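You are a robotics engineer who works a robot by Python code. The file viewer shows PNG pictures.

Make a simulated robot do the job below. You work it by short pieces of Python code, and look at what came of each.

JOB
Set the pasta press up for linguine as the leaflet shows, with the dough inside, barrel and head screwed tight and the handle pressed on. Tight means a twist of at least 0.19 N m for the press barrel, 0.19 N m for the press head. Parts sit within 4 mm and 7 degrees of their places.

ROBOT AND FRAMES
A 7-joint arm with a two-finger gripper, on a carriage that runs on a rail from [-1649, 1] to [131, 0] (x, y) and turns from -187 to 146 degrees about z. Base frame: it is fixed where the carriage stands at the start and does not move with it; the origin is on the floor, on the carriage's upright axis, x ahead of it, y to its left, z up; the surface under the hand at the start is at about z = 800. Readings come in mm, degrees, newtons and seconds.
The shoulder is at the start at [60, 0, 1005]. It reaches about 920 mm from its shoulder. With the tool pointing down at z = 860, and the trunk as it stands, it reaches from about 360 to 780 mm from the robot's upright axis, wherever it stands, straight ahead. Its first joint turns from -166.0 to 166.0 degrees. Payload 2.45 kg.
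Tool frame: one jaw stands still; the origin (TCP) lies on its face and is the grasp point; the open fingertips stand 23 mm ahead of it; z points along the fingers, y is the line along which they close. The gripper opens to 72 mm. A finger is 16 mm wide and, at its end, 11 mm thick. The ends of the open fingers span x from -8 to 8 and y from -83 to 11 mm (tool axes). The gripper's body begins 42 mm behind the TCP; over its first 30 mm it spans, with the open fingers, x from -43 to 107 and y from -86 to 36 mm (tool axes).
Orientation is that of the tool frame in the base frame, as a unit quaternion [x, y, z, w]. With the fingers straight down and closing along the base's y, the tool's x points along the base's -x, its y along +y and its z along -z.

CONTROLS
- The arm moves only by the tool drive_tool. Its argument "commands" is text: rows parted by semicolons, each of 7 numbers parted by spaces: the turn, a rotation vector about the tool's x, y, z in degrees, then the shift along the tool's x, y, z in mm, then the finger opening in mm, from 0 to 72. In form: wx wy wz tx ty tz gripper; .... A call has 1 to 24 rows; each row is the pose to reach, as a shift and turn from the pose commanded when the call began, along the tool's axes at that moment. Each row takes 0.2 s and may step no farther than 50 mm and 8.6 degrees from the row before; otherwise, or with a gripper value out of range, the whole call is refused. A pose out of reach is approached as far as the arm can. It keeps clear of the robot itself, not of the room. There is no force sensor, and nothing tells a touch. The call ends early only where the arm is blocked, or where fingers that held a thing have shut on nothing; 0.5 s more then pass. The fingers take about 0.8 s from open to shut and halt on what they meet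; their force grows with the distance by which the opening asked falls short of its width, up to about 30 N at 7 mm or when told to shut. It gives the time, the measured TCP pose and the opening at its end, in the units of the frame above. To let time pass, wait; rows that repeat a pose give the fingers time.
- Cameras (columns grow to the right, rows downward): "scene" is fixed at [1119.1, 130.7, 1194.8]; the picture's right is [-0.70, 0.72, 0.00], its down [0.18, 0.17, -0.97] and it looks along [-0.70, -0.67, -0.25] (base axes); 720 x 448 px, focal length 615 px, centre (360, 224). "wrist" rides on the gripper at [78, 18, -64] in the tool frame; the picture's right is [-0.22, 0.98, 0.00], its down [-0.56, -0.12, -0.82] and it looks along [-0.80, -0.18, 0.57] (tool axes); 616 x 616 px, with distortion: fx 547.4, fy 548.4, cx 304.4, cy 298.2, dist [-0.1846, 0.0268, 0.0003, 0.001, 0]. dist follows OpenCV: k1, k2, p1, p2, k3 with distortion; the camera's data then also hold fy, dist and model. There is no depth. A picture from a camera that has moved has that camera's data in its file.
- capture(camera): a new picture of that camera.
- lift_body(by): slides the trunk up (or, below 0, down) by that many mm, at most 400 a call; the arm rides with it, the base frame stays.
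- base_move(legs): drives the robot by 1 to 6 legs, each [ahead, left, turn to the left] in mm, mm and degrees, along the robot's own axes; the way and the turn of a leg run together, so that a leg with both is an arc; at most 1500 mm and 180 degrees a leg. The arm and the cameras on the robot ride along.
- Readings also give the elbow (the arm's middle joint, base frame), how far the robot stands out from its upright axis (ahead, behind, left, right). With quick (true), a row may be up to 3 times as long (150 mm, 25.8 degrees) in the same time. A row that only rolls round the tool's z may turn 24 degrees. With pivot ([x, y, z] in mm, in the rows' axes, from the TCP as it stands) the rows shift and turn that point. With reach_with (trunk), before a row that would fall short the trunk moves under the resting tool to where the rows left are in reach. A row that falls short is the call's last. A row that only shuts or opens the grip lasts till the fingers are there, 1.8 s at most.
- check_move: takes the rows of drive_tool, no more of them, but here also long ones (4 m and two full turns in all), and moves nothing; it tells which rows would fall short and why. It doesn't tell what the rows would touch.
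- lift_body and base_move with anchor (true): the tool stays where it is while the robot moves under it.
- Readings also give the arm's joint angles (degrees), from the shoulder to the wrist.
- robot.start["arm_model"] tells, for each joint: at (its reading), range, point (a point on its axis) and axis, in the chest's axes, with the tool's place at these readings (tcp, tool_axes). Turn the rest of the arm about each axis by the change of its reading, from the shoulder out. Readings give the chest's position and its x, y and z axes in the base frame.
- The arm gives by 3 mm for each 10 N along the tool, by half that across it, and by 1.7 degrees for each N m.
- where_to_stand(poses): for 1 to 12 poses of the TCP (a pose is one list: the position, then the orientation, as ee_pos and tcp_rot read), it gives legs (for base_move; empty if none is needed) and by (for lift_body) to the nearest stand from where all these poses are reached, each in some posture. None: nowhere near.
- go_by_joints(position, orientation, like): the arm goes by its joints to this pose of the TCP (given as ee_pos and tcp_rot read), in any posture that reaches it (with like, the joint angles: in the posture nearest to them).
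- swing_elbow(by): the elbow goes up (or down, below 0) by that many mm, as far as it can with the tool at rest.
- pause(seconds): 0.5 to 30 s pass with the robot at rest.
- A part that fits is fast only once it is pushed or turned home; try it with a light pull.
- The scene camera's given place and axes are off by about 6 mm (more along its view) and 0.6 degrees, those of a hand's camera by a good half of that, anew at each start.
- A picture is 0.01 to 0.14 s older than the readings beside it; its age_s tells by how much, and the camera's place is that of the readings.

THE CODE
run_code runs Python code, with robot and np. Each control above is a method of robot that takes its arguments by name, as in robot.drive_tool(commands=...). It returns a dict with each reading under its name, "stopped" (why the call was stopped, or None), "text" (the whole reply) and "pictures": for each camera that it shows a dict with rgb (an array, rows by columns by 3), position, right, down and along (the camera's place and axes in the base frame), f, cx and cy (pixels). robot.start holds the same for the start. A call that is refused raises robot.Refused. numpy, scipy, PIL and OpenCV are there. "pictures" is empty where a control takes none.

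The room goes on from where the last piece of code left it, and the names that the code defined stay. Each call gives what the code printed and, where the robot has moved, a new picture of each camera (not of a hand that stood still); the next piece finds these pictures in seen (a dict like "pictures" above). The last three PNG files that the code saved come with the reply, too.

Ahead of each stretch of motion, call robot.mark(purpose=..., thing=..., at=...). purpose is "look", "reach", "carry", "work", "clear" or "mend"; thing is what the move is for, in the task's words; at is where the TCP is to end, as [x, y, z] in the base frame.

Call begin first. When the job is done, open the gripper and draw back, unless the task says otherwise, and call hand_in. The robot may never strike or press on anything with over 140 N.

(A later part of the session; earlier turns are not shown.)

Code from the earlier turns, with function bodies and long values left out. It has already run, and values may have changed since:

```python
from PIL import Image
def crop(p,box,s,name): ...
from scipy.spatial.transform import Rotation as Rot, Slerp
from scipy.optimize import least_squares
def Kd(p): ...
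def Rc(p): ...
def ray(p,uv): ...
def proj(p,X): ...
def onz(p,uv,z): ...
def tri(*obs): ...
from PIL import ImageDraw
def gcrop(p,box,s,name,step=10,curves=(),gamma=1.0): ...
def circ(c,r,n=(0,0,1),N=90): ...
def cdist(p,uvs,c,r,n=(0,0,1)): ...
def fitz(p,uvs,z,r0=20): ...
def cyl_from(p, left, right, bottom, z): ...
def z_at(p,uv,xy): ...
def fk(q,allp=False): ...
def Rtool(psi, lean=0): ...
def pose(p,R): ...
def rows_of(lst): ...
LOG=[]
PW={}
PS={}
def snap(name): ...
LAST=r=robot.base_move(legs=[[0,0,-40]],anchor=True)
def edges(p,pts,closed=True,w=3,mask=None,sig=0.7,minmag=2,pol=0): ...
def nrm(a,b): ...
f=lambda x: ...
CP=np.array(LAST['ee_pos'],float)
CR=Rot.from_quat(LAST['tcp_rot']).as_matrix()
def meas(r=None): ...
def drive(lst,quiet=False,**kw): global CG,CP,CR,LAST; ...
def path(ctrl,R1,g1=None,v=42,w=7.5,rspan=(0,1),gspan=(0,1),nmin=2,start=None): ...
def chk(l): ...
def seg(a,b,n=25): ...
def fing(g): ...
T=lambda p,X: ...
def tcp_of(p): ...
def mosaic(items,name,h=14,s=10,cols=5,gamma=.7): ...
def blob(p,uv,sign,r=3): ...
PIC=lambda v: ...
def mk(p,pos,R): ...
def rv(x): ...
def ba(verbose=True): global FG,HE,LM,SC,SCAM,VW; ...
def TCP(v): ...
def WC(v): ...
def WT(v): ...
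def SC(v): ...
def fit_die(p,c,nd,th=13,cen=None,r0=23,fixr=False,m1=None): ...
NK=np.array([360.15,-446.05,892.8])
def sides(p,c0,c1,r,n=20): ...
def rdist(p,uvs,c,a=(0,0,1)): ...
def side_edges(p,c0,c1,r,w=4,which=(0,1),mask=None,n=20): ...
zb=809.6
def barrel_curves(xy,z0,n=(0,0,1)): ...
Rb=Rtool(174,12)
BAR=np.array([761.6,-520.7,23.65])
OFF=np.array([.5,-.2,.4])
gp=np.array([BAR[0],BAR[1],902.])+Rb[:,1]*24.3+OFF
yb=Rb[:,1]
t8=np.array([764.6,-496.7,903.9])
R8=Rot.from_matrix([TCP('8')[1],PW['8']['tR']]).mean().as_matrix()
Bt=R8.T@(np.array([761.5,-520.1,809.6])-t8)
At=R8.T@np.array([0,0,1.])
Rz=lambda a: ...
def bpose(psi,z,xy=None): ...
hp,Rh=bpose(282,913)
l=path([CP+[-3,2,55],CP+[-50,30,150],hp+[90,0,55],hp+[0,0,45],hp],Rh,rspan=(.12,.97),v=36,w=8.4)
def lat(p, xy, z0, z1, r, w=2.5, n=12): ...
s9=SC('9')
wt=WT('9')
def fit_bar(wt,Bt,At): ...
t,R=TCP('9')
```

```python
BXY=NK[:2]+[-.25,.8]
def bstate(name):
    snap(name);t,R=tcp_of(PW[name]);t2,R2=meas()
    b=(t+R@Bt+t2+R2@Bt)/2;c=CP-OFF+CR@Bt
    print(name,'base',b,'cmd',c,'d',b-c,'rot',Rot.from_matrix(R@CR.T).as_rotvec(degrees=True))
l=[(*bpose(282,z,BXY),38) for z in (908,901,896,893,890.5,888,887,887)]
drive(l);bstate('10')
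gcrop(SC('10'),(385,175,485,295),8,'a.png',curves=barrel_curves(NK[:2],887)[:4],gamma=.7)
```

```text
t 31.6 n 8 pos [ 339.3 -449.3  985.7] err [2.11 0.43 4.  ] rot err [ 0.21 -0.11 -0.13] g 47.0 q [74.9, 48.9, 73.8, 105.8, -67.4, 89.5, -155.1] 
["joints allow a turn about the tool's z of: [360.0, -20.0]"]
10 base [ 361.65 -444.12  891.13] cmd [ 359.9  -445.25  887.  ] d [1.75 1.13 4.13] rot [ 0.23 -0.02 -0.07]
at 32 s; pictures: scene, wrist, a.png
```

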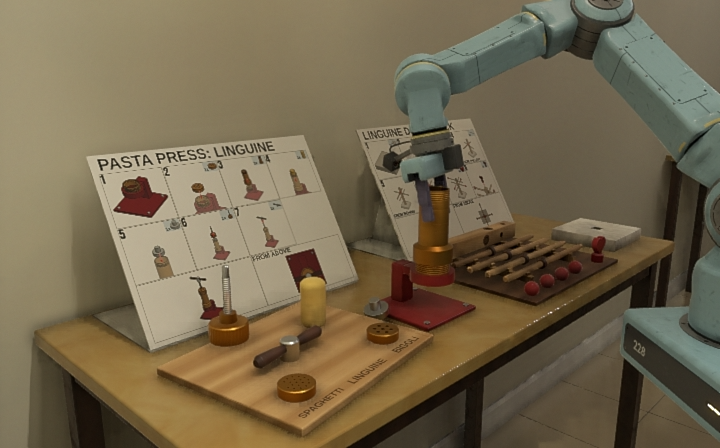

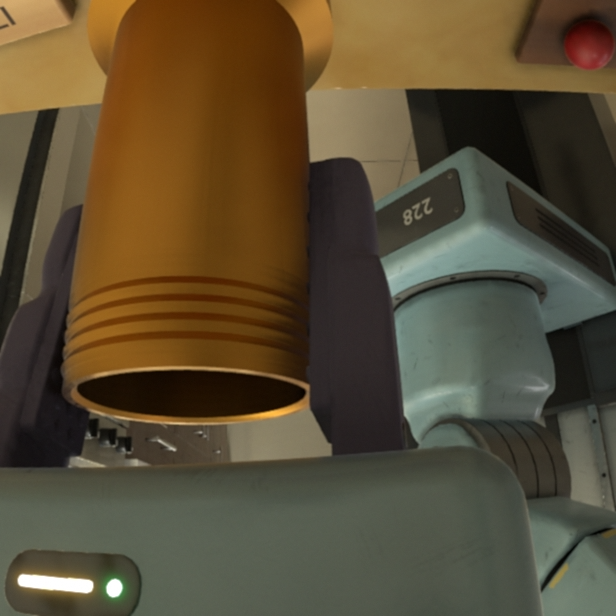

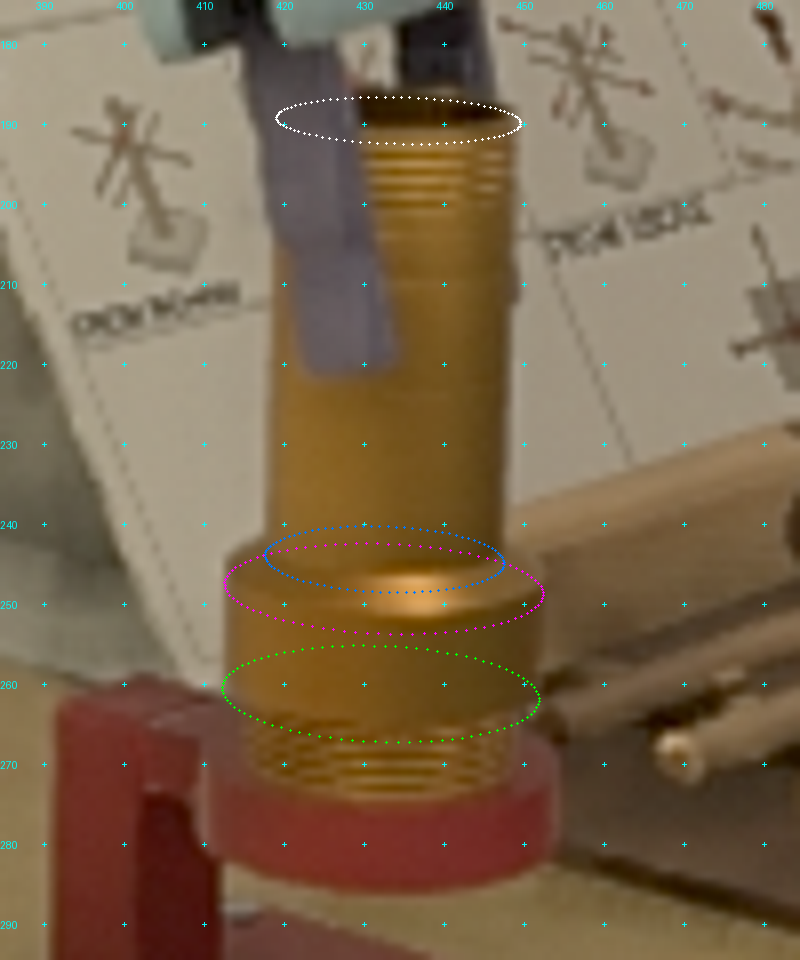

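```python
def latb(v,z0):
    s=SC(v);print(v,[lat(s,NK[:2],z0+a,z0+b,r)[2].round(2) for a,b,r in ((3,20,31.6),(31,47,23.65),(47,67,23.65),(67,87,23.65),(87,112,23.65))])
latb('9',913);latb('10',891)
fit_bar(WT('10'),Bt,At)
CH=np.array([127.1,0,1004.1]);CHR=np.array(LAST['chest axes']).T;print(LAST['chest position'],LAST['chest axes'])
for t,cp,cr,p,R,g,q in LOG:
    a,b=fk(q);a=CH+CHR@a;print(t,'fk-cmd',a-cp,'meas-cmd',p-cp,'fkrot',Rot.from_matrix(CHR@b@cr.T).as_rotvec(degrees=True))
for k in ('3','4','5','6','7','8','9','10'): print(k,tcp_of(PW[k])[0]-PW[k]['tp'])
gcrop(SC('10'),(400,230,465,295),14,'a.png',gamma=.6,curves=[circ([*NK[:2],891],31.6)])
```

```text
9 [np.float64(-1.26), np.float64(-1.29), np.float64(-1.4), np.float64(-1.59), np.float64(-2.13)]
10 [np.float64(-0.12), np.float64(-0.04), np.float64(-0.31), np.float64(-0.04), np.float64(-1.25)]
base [ 19.54 -24.17  90.77] top [ -3.31 -23.33 -23.37] ang [-11.32   0.41] [21.68 31.64 23.12] 45 30 44 0.36861985426410704
[127.0, 0.5, 1004.3] [[0.7638, -0.6454, 0.0001], [0.6454, 0.7638, 0.0], [-0.0001, 0.0001, 1.0]]
11.6 fk-cmd [-0.13  1.35 -1.42] meas-cmd [-0.29  1.38  0.77] fkrot [-0.05 -0.23  0.02]
13.8 fk-cmd [ 0.31  1.02 -0.43] meas-cmd [0.98 1.49 1.24] fkrot [-0.17 -0.06 -0.09]
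17.1 fk-cmd [0.87 0.14 0.2 ] meas-cmd [ 1.26 -0.25  0.62] fkrot [ 0.02 -0.   -0.08]
18.4 fk-cmd [ 0.54 -0.14  1.85] meas-cmd [-0.94  0.95  1.2 ] fkrot [-0.09  0.1  -0.07]
19.0 fk-cmd [0.86 0.07 0.37] meas-cmd [1.76 0.65 1.2 ] fkrot [ 0.06  0.05 -0.1 ]
22.8 fk-cmd [ 0.1   0.83 -0.33] meas-cmd [ 1.03  0.8  -0.21] fkrot [ 0.09 -0.17 -0.06]
25.1 fk-cmd [0.79 1.49 1.09] meas-cmd [ 0.06 -0.47  1.7 ] fkrot [ 0.17 -0.15  0.08]
30.0 fk-cmd [-0.78  0.3  -0.05] meas-cmd [ 0.16 -0.37  1.1 ] fkrot [ 0.24  0.07 -0.01]
31.6 fk-cmd [-0.2   0.7   2.38] meas-cmd [2.11 0.43 4.  ] fkrot [ 0.33 -0.02 -0.  ]
3 [-0.43 -0.66 -1.35]
4 [-0.86 -0.18 -1.57]
5 [-2.3   0.59 -0.82]
6 [ 0.01 -1.39 -0.13]
7 [-1.92 -1.04 -0.27]
8 [-0.19  0.67 -0.27]
9 [-1.37  0.1  -1.03]
10 [-1.95  1.15 -0.64]
at 32 s; pictures: a.png
```

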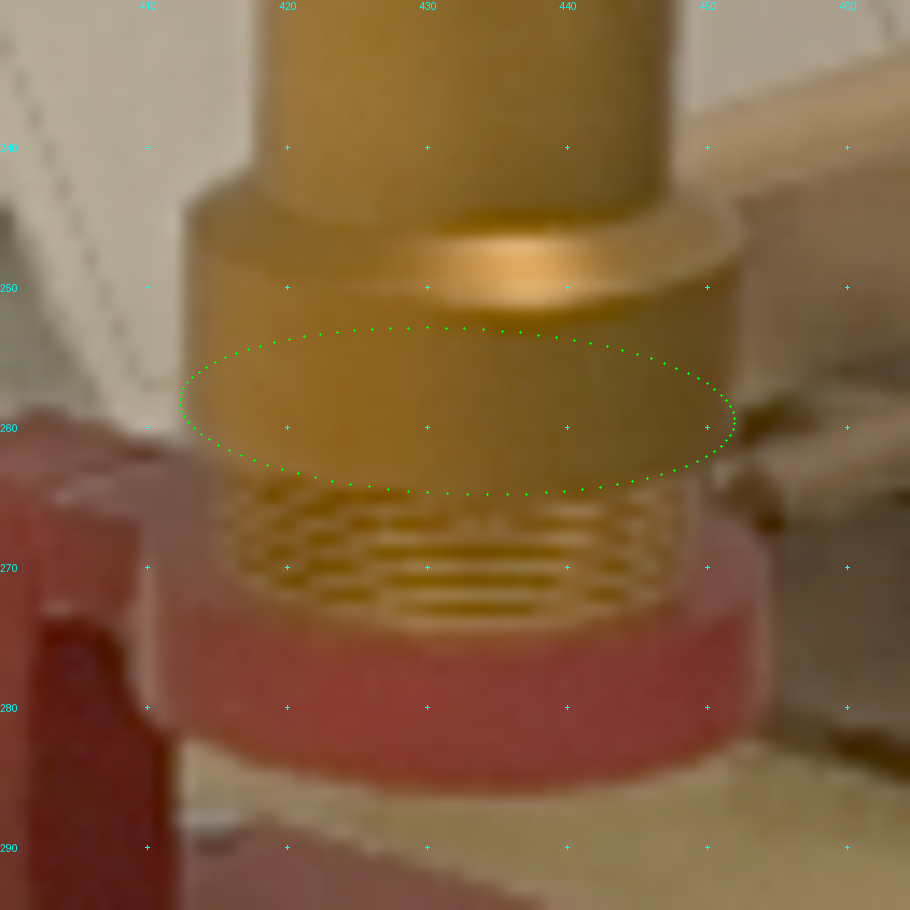

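```python
def fkw(q=None):
    a,b=fk(q or LAST['joint angles']);return CH+CHR@a,CHR@b
def bstate(name):
    snap(name);t,R=tcp_of(PW[name]);t2,R2=meas();t3,R3=fkw()
    bs=np.array([t+R@Bt+[.5,0,.4],t2+R2@Bt-[.5,0,.4],t3+R3@Bt+[0,-.3,.6]]);b=np.average(bs,0,[1,1,2]);c=CP-OFF+CR@Bt
    print(name,'base',b,'cmd',c,'d',b-c,'rot',Rot.from_matrix(R@CR.T).as_rotvec(degrees=True),Rot.from_matrix(R3@CR.T).as_rotvec(degrees=True))
def bturn(p0,p1,z0,z1,g=38,step=8.3):
    n=int(np.ceil(abs(p1-p0)/step))
    return [(*bpose(p0+(p1-p0)*i/n,z0+(z1-z0)*i/n,BXY),g) for i in range(1,n+1)]
BXY=NK[:2]+[0,.5]
robot.mark(purpose='work',thing='press barrel',at=list(bpose(162,886,BXY)[0]))
drive(bturn(282,162,887,886));bstate('11');latb('11',889)
gcrop(SC('11'),(385,175,485,295),8,'a.png',curves=barrel_curves(NK[:2],891)[:4],gamma=.7)
```

```text
t 35.0 n 15 pos [ 368.7 -422.5  984.4] err [0.15 1.01 3.7 ] rot err [-0.2  -0.49 -0.23] g 47.0 q [73.5, 29.7, 60.8, 120.7, -40.9, 43.2, -28.8] 
["joints allow a turn about the tool's z of: [360.0, -160.0]"]
11 base [ 360.89 -446.04  889.6 ] cmd [ 360.15 -445.55  886.  ] d [ 0.74 -0.49  3.6 ] rot [-0.2  -0.36 -0.19] [-0.22 -0.48 -0.28]
11 [np.float64(-0.16), np.float64(-0.24), np.float64(-0.24), np.float64(-0.12), np.float64(-0.82)]
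at 35 s; pictures: scene, wrist, a.png
```

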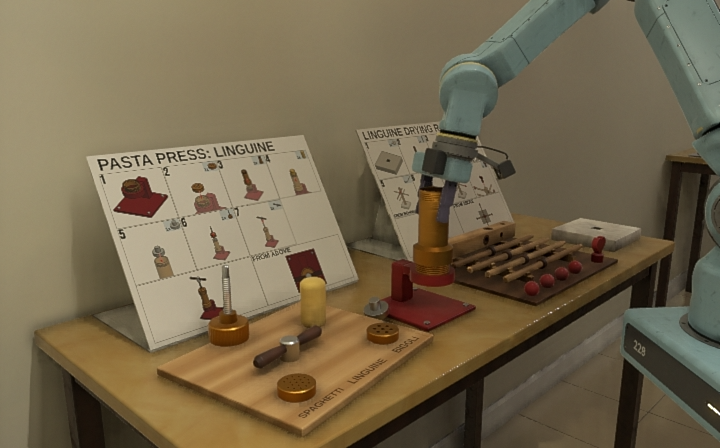

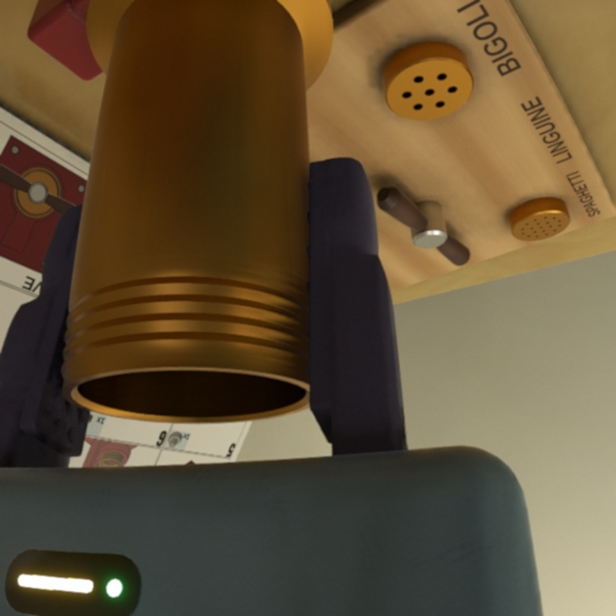

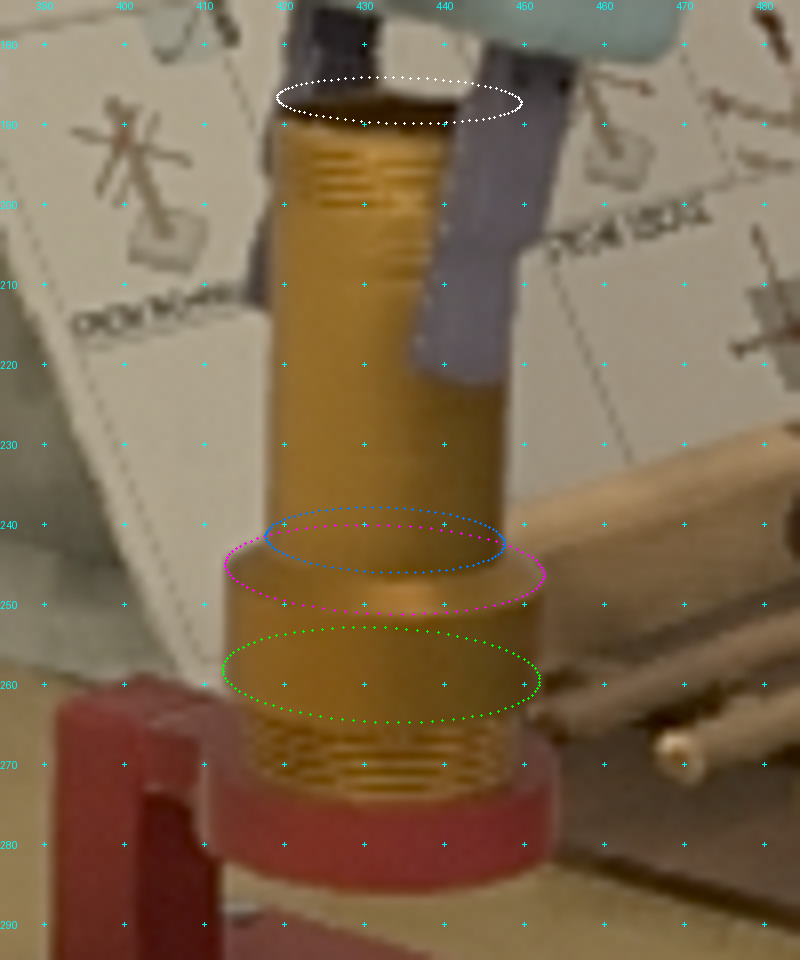

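```python
l=bturn(162,-18,886,884.5)
if chk(l):
    robot.mark(purpose='work',thing='press barrel',at=list(l[-1][0]))
    drive(l);bstate('12');latb('12',888)
def strip(names,box,s,fn,gamma=.7):
    ims=[Image.fromarray((255*(PS[n]['rgb']/255.)**gamma).astype(np.uint8)).crop(box).resize(((box[2]-box[0])*s,(box[3]-box[1])*s),Image.BICUBIC) for n in names]
    M=Image.new('RGB',(sum(i.width for i in ims),ims[0].height))
    for i,im in enumerate(ims):M.paste(im,(i*im.width,0))
    d=ImageDraw.Draw(M)
    for v in range((box[1]//10+1)*10,box[3],10):
        y=(v+.5-box[1])*s;d.text((0,y-10),str(v),fill=(0,255,255))
        for x in range(0,M.width,12):d.point((x,y),fill=(0,255,255))
    M.save(fn)
strip(['10','11','12'],(405,175,460,290),9,'a.png')
```

```text
22 would fall short: row 22 (row 22: joint 7 at its end (1 is at the shoulder); short by 1.0 mm and 39.0 degrees; another posture of the arm reaches the last pose; with reach_with the robot looks for a place from which the rows are in reach)
Traceback (most recent call last):
  File "code32", line 15, in <module>
    strip(['10','11','12'],(405,175,460,290),9,'a.png')
    ~~~~~^^^^^^^^^^^^^^^^^^^^^^^^^^^^^^^^^^^^^^^^^^^^^^
  File "code32", line 7, in strip
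    ims=[Image.fromarray((255*(PS[n]['rgb']/255.)**gamma).astype(np.uint8)).crop(box).resize(((box[2]-box[0])*s,(box[3]-box[1])*s),Image.BICUBIC) for n in names]
                               ~~^^^
KeyError: '12'
at 35 s; pictures: scene, wrist
```

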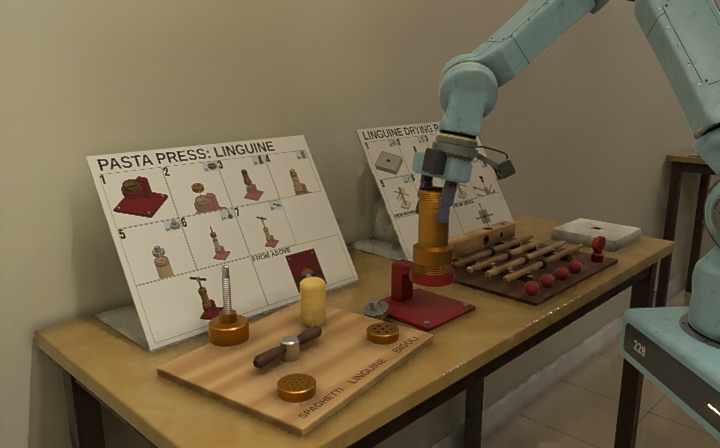

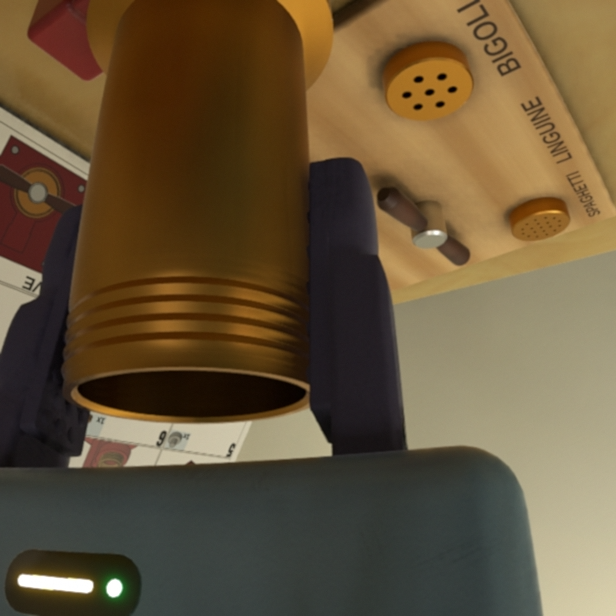

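```python
def iksim(lst,q=None,show=1):
    q=np.array(q if q is not None else LAST['joint angles'],float);out=[]
    def sw(q):
        P=fk(q,True)[2];a=P[5]-P[1];a/=np.linalg.norm(a);e=P[3]-P[1];e-=a*(e@a);u=np.array([0,0,1.])-a*a[2]
        return np.degrees(np.arctan2(np.cross(u,e)@a,u@e))
    s0=sw(q)
    for p,R,g in lst:
        def f(x):
            a,b=fk(x);return np.r_[CH+CHR@a-p,Rot.from_matrix(CHR@b@R.T).as_rotvec(degrees=True)*3,sw(x)-s0]
        q=least_squares(f,q).x;out.append(q)
    print('swivel',s0);print(np.round(np.array(out)[::-1][::show][::-1]));return out
_=iksim(l,show=2)
for e in (20,10,0,-8): chk(bturn(162,e,886,884.5))
```

```text
swivel 27.625644827192776
[[ 71.  30.  61. 121. -48.  43.  -6.]
 [ 69.  30.  60. 121. -54.  44.  16.]
 [ 67.  30.  59. 119. -59.  47.  36.]
 [ 64.  31.  58. 118. -63.  52.  53.]
 [ 61.  32.  56. 116. -65.  56.  68.]
 [ 59.  33.  54. 113. -66.  61.  82.]
 [ 58.  34.  53. 111. -66.  66.  95.]
 [ 57.  34.  51. 108. -65.  70. 107.]
 [ 56.  35.  50. 106. -64.  74. 118.]
 [ 56.  36.  49. 105. -62.  77. 130.]
 [ 57.  36.  48. 104. -59.  79. 143.]]
18 every row is in reach
19 every row is in reach
20 every row is in reach
21 every row is in reach
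at 35 s; pictures: scene, wrist
```

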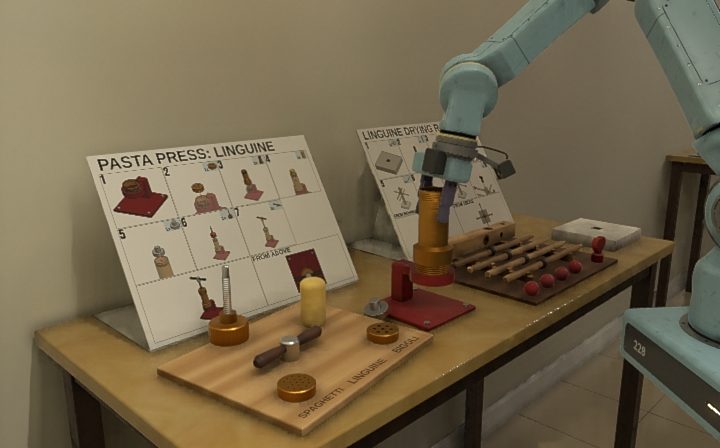

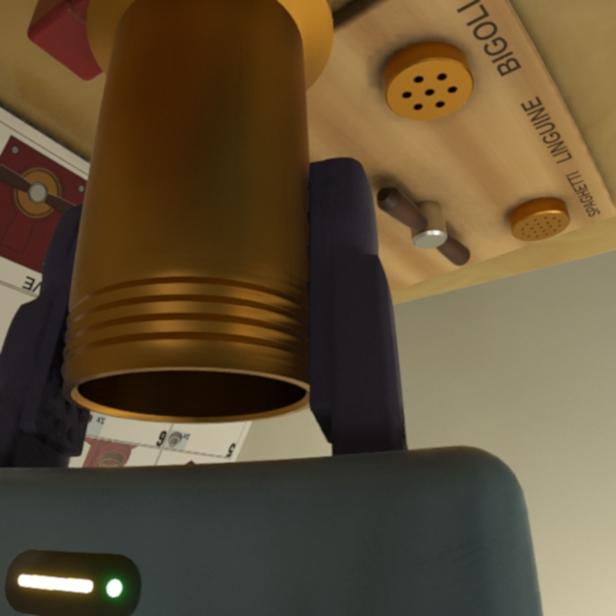

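```python
def rows_of(lst):
    out=[];pw=np.zeros(3)
    for p,R,g in lst:
        w=Rot.from_matrix(CR.T@R).as_rotvec(degrees=True);t=CR.T@(np.array(p)-CP);a=np.linalg.norm(w)
        if a>1e-6: w=min((w,w*(a-360)/a,w*(a+360)/a),key=lambda x:np.linalg.norm(x-pw))
        pw=w;out.append(' '.join('%.3f'%v for v in (*w,*t,g)))
    return '; '.join(out)
l=bturn(162,-30,886,884.5)
if chk(l):
    robot.mark(purpose='work',thing='press barrel',at=list(l[-1][0]))
    drive(l);bstate('12');latb('12',888)
    strip(['10','11','12'],(405,175,460,290),9,'a.png')
```

```text
24 every row is in reach
t 40.2 n 24 pos [ 347.7 -466.6  982.3] err [-0.6  -0.73  3.1 ] rot err [0.23 0.12 0.22] g 47.0 q [27.3, 28.0, 3.4, 103.5, -29.1, 69.4, 132.3] 
["joints allow a turn about the tool's z of: [170.0, -330.0]"]
12 base [ 359.9  -445.87  887.28] cmd [ 360.15 -445.55  884.5 ] d [-0.25 -0.32  2.78] rot [0.08 0.02 0.29] [0.09 0.08 0.15]
12 [np.float64(-0.08), np.float64(-0.24), np.float64(-0.24), np.float64(0.27), np.float64(-0.19)]
at 40 s; pictures: scene, wrist, a.png
```

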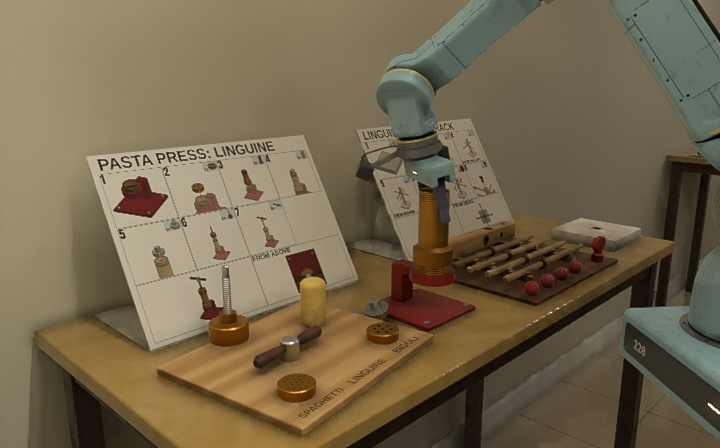

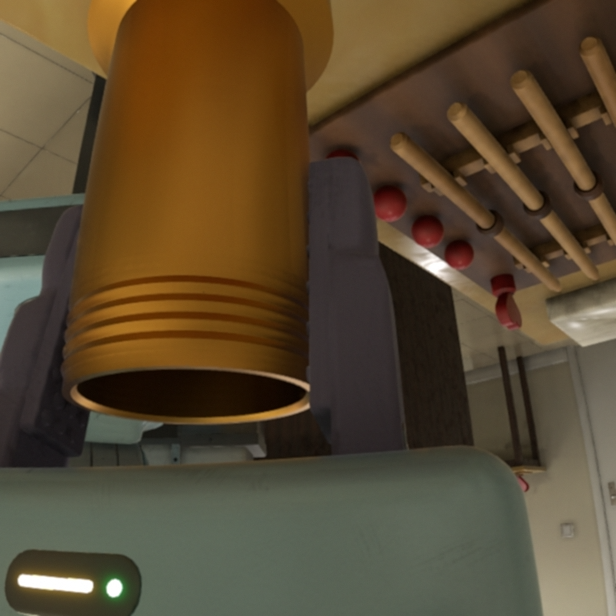

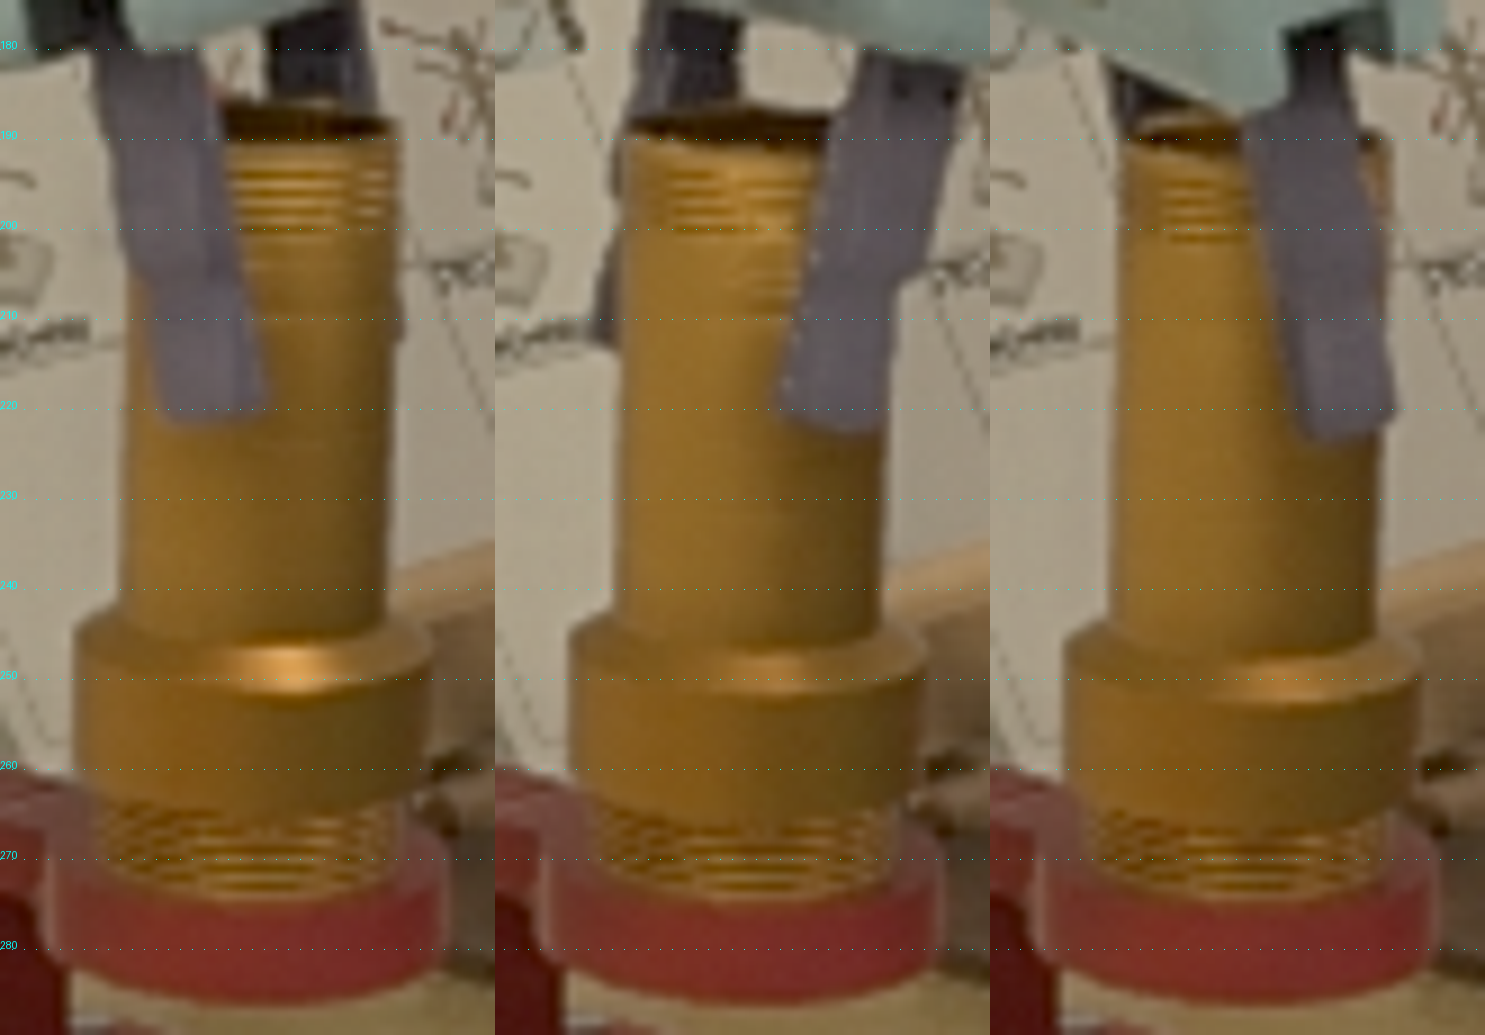

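```python
PIV=np.zeros(3)
def rows_of(lst):
    out=[];pw=np.zeros(3)
    for p,R,g in lst:
        w=Rot.from_matrix(CR.T@R).as_rotvec(degrees=True);t=CR.T@(np.array(p)+R@PIV-CP-CR@PIV);a=np.linalg.norm(w)
        if a>1e-6: w=min((w,w*(a-360)/a,w*(a+360)/a),key=lambda x:np.linalg.norm(x-pw))
        pw=w;out.append(' '.join('%.3f'%v for v in (*w,*t,g)))
    return '; '.join(out)
def drivep(lst,piv,**kw):
    global PIV
    PIV=np.array(piv,float)
    try: return drive(lst,pivot=[float(v) for v in piv],**kw)
    finally: PIV=np.zeros(3)
AXY=np.array([360.3,-445.9])
def vpose(psi,z,r,xy=None):
    R=Rtool(psi);xy=AXY if xy is None else xy
    return np.array([*xy,z])+R[:,1]*r+OFF,R
def vturn(p0,p1,z0,z1,r,g,step=16,r1=None):
    n=int(np.ceil(abs(p1-p0)/step));r1=r if r1 is None else r1
    return [(*vpose(p0+(p1-p0)*i/n,z0+(z1-z0)*i/n,r+(r1-r)*i/n),g) for i in range(1,n+1)]
def vstate(name,r):
    snap(name);t,R=tcp_of(PW[name]);t2,R2=meas();t3,R3=fkw();B=np.array([0,-r,0])
    bs=np.array([t+R@B+[.5,0,.4],t2+R2@B-[.5,0,.4],t3+R3@B+[0,-.3,.6]]);b=np.average(bs,0,[1,1,2]);c=CP-OFF+CR@B
    es=[Rot.from_matrix(x@CR.T).as_rotvec(degrees=True) for x in (R,R2,R3)]
    print(name,'axis',b,'d',b-c,'rot',np.mean(es,0),'lagz',np.array(es)[:,2])
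p1,R1=bpose(-30,887,BXY)
l=[(p1,R1,55),(p1+R1[:,1]*2,R1,66)]
for psi,lean,r in ((-25,6,29),(-20,0,33)):
    R=Rtool(psi,lean);l.append((np.array([*AXY,982])+R[:,1]*r+OFF,R,66))
l+=vturn(-20,268,982,982,33,66,23)
l+=[(*vpose(280,982,29),60),(*vpose(284,982,24.2),54),(*vpose(284,982,23.8),52),(*vpose(284,982,23.8),43.5)]
print(len(l));_=iksim(l,show=3)
if chk(l):
    robot.mark(purpose='reach',thing='press barrel',at=list(l[-1][0]))
    drive([(CP,CR,54)])
    drivep(l[1:],[0,-33,0]);vstate('13',23.6)
```

```text
21
swivel 1.6770116350003526
[[  29.   26.    4.  105.  -24.   62.  127.]
 [  28.   26.    4.  105.  -17.   56.   77.]
 [  24.   24.    4.  109.  -17.   54.   15.]
 [  25.   20.    5.  116.  -16.   51.  -50.]
 [  30.   19.    5.  118.  -15.   50. -121.]
 [  32.   22.    4.  113.  -16.   52. -181.]
 [  31.   22.    4.  113.  -16.   53. -184.]]
21 every row is in reach
t 40.7 n 1 pos [ 348.2 -466.2  979.8] err [-0.1  -0.33  0.6 ] rot err [0.22 0.13 0.11] g 54.5 q [27.2, 28.4, 3.4, 103.5, -29.0, 69.1, 132.6] 
["joints allow a turn about the tool's z of: [170.0, -330.0]"]
Traceback (most recent call last):
  File "code35", line 37, in <module>
    drivep(l[1:],[0,-33,0]);vstate('13',23.6)
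    ~~~~~~^^^^^^^^^^^^^^^^^
  File "code35", line 13, in drivep
    try: return drive(lst,pivot=[float(v) for v in piv],**kw)
                ~~~~~^^^^^^^^^^^^^^^^^^^^^^^^^^^^^^^^^^^^^^^^
  File "code12", line 8, in drive
    r=robot.drive_tool(commands=rows_of(lst),**kw);LAST=r
Refused: row 4 steps farther than a row can; nothing moved
at 41 s; pictures: scene, wrist
```

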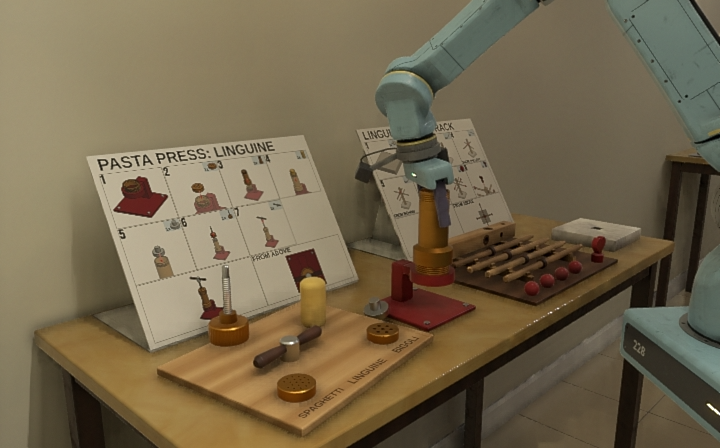

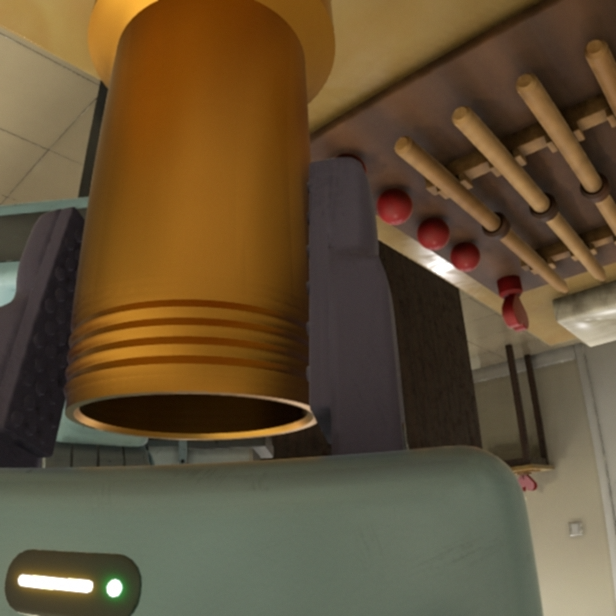

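```python
l=[(p1+R1[:,1]*3,R1,66)]
for psi,lean,r in ((-25,6,30),(-20,0,33)):
    R=Rtool(psi,lean);l.append((np.array([*AXY,982])+R[:,1]*r+OFF,R,66))
robot.mark(purpose='reach',thing='press barrel',at=list(vpose(260,982,23.8)[0]))
drive(l,quiet=True)
l=vturn(-20,246,982,982,33,66,23)
l+=[(*vpose(257,982,29),60),(*vpose(260,982,24.2),54),(*vpose(260,982,23.8),51),(*vpose(260,982,23.8),43.5)]
drivep(l,[0,-33,0]);vstate('13',23.6)
```

```text
t 41.7 n 3 pos [ 349.6 -476.2  984.4] err [0.09 0.91 2.  ] rot err [-0.25 -0.07  0.08] g 66.3 q [35.8, 25.4, 10.6, 107.6, -20.9, 55.2, 123.0] 
Traceback (most recent call last):
  File "code36", line 9, in <module>
    drivep(l,[0,-33,0]);vstate('13',23.6)
    ~~~~~~^^^^^^^^^^^^^
  File "code35", line 13, in drivep
    try: return drive(lst,pivot=[float(v) for v in piv],**kw)
                ~~~~~^^^^^^^^^^^^^^^^^^^^^^^^^^^^^^^^^^^^^^^^
  File "code12", line 8, in drive
    r=robot.drive_tool(commands=rows_of(lst),**kw);LAST=r
Refused: row 1 steps farther than a row can; nothing moved
at 42 s; pictures: scene, wrist
```

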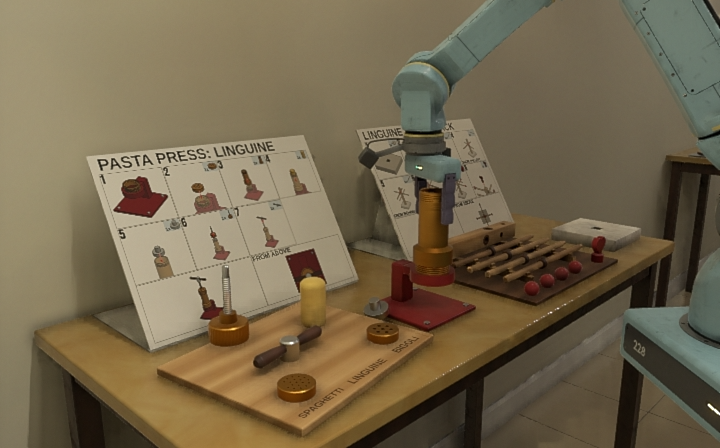

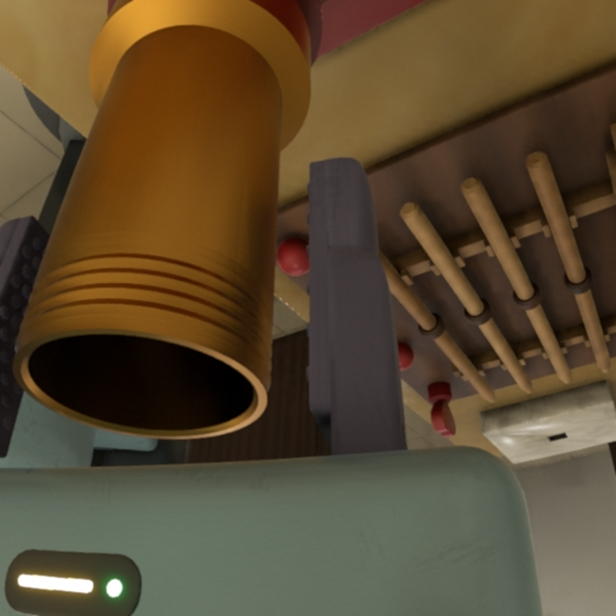

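```python
l=[(*vpose(-11,982,33),66)]+vturn(-11,250,982,982,33,66,17.5)
l+=[(*vpose(261,982,29),60),(*vpose(265,982,24.4),54),(*vpose(265,982,23.8),51),(*vpose(265,982,23.8),43.5)]
drivep(l,[0,-33,0],quick=True);vstate('13',23.6)
```

```text
t 46.0 n 20 pos [ 337.  -444.2  983.7] err [-0.09 -0.17  1.3 ] rot err [0.08 0.08 0.22] g 47.5 q [76.9, 40.6, 71.1, 114.4, -64.9, 70.1, -128.8] 
["joints allow a turn about the tool's z of: [360.0, -50.0]"]
13 axis [ 360.65 -446.15  982.82] d [ 0.55 -0.26  0.82] rot [-0.    0.03  0.3 ] lagz [0.31 0.22 0.38]
at 46 s; pictures: scene, wrist
```

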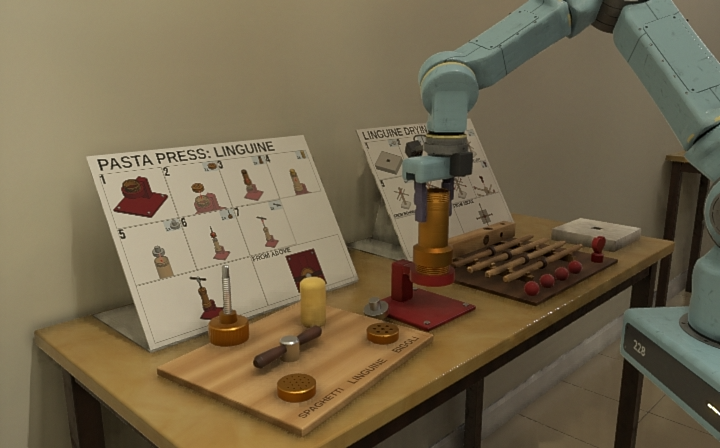

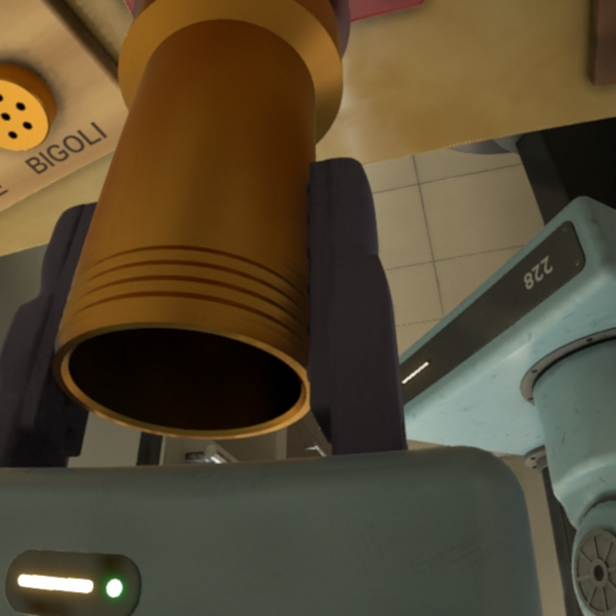

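```python
def stroke(p0,p1,z0,z1,r,g,n=24):
    w=np.ones(n);w[0]=w[-1]=.55;s=np.cumsum(w)/w.sum()
    return [(*vpose(p0+(p1-p0)*u,z0+(z1-z0)*u,r),g) for u in s]
l=stroke(265,-45,982,979.3,23.75,43.5)
if chk(l):
    robot.mark(purpose='work',thing='press barrel',at=list(l[-1][0]))
    drivep(l,[0,-23.75,0],quick=True);vstate('14',23.75)
    strip(['12','13','14'],(405,175,460,290),9,'a.png')
```

```text
24 every row is in reach
t 51.2 n 24 pos [ 344.5 -462.   981.1] err [0.49 0.89 1.4 ] rot err [0.04 0.11 0.23] g 47.5 q [31.2, 23.8, 4.3, 110.6, -16.6, 53.5, 145.0] 
["joints allow a turn about the tool's z of: [150.0, -350.0]"]
14 axis [ 360.26 -445.74  980.52] d [-0.04  0.16  1.22] rot [0.07 0.12 0.21] lagz [0.29 0.23 0.11]
at 51 s; pictures: scene, wrist, a.png
```

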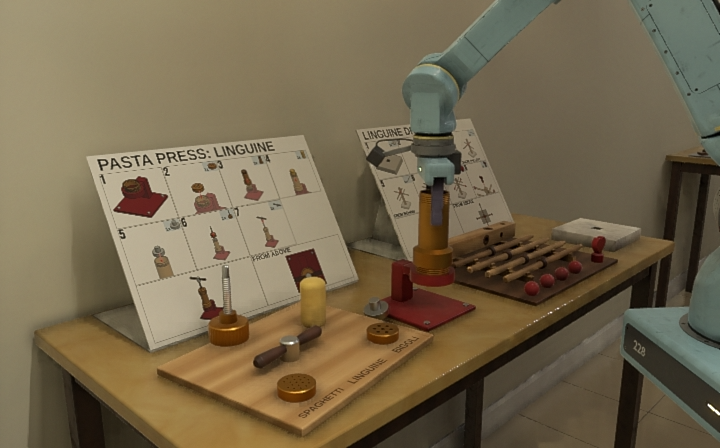

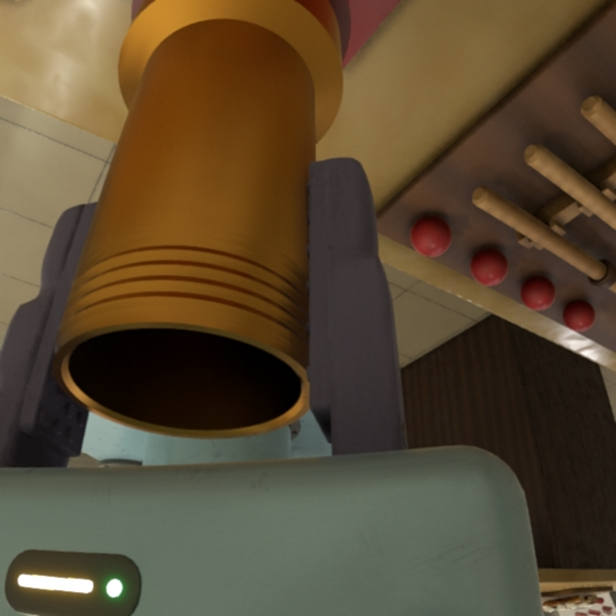

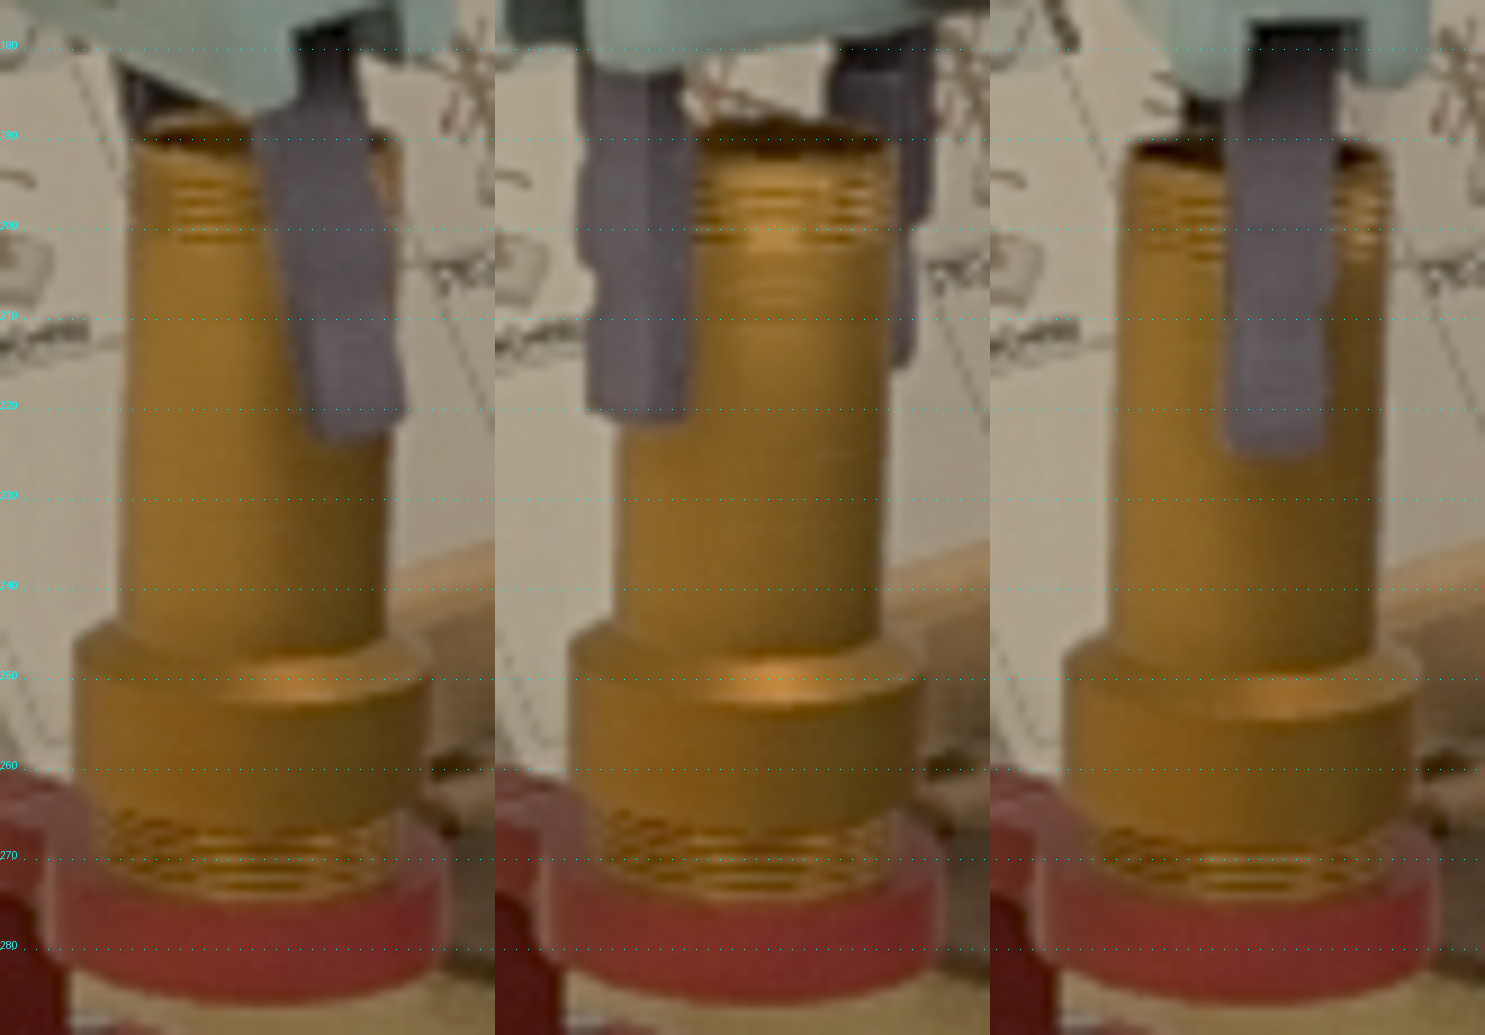

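```python
def regrip(p0,p1,z0,z1,r,g):
    l=[(CP,CR,54),(*vpose(p0+3,z0,30),64),(*vpose(p0+16,z0,33),66)]+vturn(p0+16,p1-15,z0,z1,33,66,18)
    l+=[(*vpose(p1-4,z1,29),59),(*vpose(p1,z1,r),52),(*vpose(p1,z1,r),g)]
    robot.mark(purpose='reach',thing='press barrel',at=list(l[-1][0]))
    drivep(l,[0,-33,0],quick=True,quiet=True)
def lagz(): return np.mean([Rot.from_matrix(x@CR.T).as_rotvec(degrees=True)[2] for x in (meas()[1],fkw()[1])])
def screw(p0,p1,z0,r,g,thing,tag,parts=2,n=13,lim=.65):
    ps=np.linspace(p0,p1,parts+1);zs=z0-(p0-ps)/120
    robot.mark(purpose='work',thing=thing,at=list(vpose(p1,zs[-1],r)[0]))
    for i in range(parts):
        res=drivep(stroke(ps[i],ps[i+1],zs[i],zs[i+1],r,g,n),[0,-r,0],quick=True,quiet=True);vstate(tag+'abcdefg'[i],r)
        if res['stopped'] or lagz()>lim: print('resists at',ps[i+1]);break
    return tag+'abcdefg'[i]
regrip(-45,280,979.3,979.3,23.75,43.5);vstate('15',23.75)
nm=screw(280,-50,979.3,23.75,43.5,'press barrel','16')
strip(['14','15',nm],(405,175,460,290),9,'a.png')
```

```text
t 56.6 n 23 pos [ 337.6 -450.   981.9] err [0.19 0.22 2.2 ] rot err [-0.16 -0.01 -0.02] g 47.5 q [77.1, 42.8, 72.4, 113.5, -67.7, 72.1, -142.9] 
15 axis [ 360.63 -445.98  980.6 ] d [ 0.33 -0.08  1.3 ] rot [-0.08  0.    0.01] lagz [ 0.   -0.02  0.06]
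t 59.6 n 13 pos [ 381.8 -435.5  979.2] err [-0.52  0.56  0.88] rot err [-0.12 -0.19  0.  ] g 47.5 q [55.1, 28.8, 44.0, 112.6, -41.6, 57.1, 12.9] 
16a axis [ 360.09 -444.82  978.57] d [-0.21  1.08  0.64] rot [-0.08 -0.09 -0.03] lagz [ 0.03  0.   -0.14]
t 62.5 n 13 pos [ 342.5 -460.7  978. ] err [-0.11  0.67  1.05] rot err [ 0.05  0.1  -0.31] g 47.5 q [31.0, 23.8, 3.9, 111.1, -16.2, 52.7, 150.3] 
16b axis [ 360.48 -446.07  977.73] d [ 0.18 -0.17  1.18] rot [ 0.02  0.07 -0.25] lagz [-0.23 -0.31 -0.22]
at 63 s; pictures: scene, wrist, a.png
```

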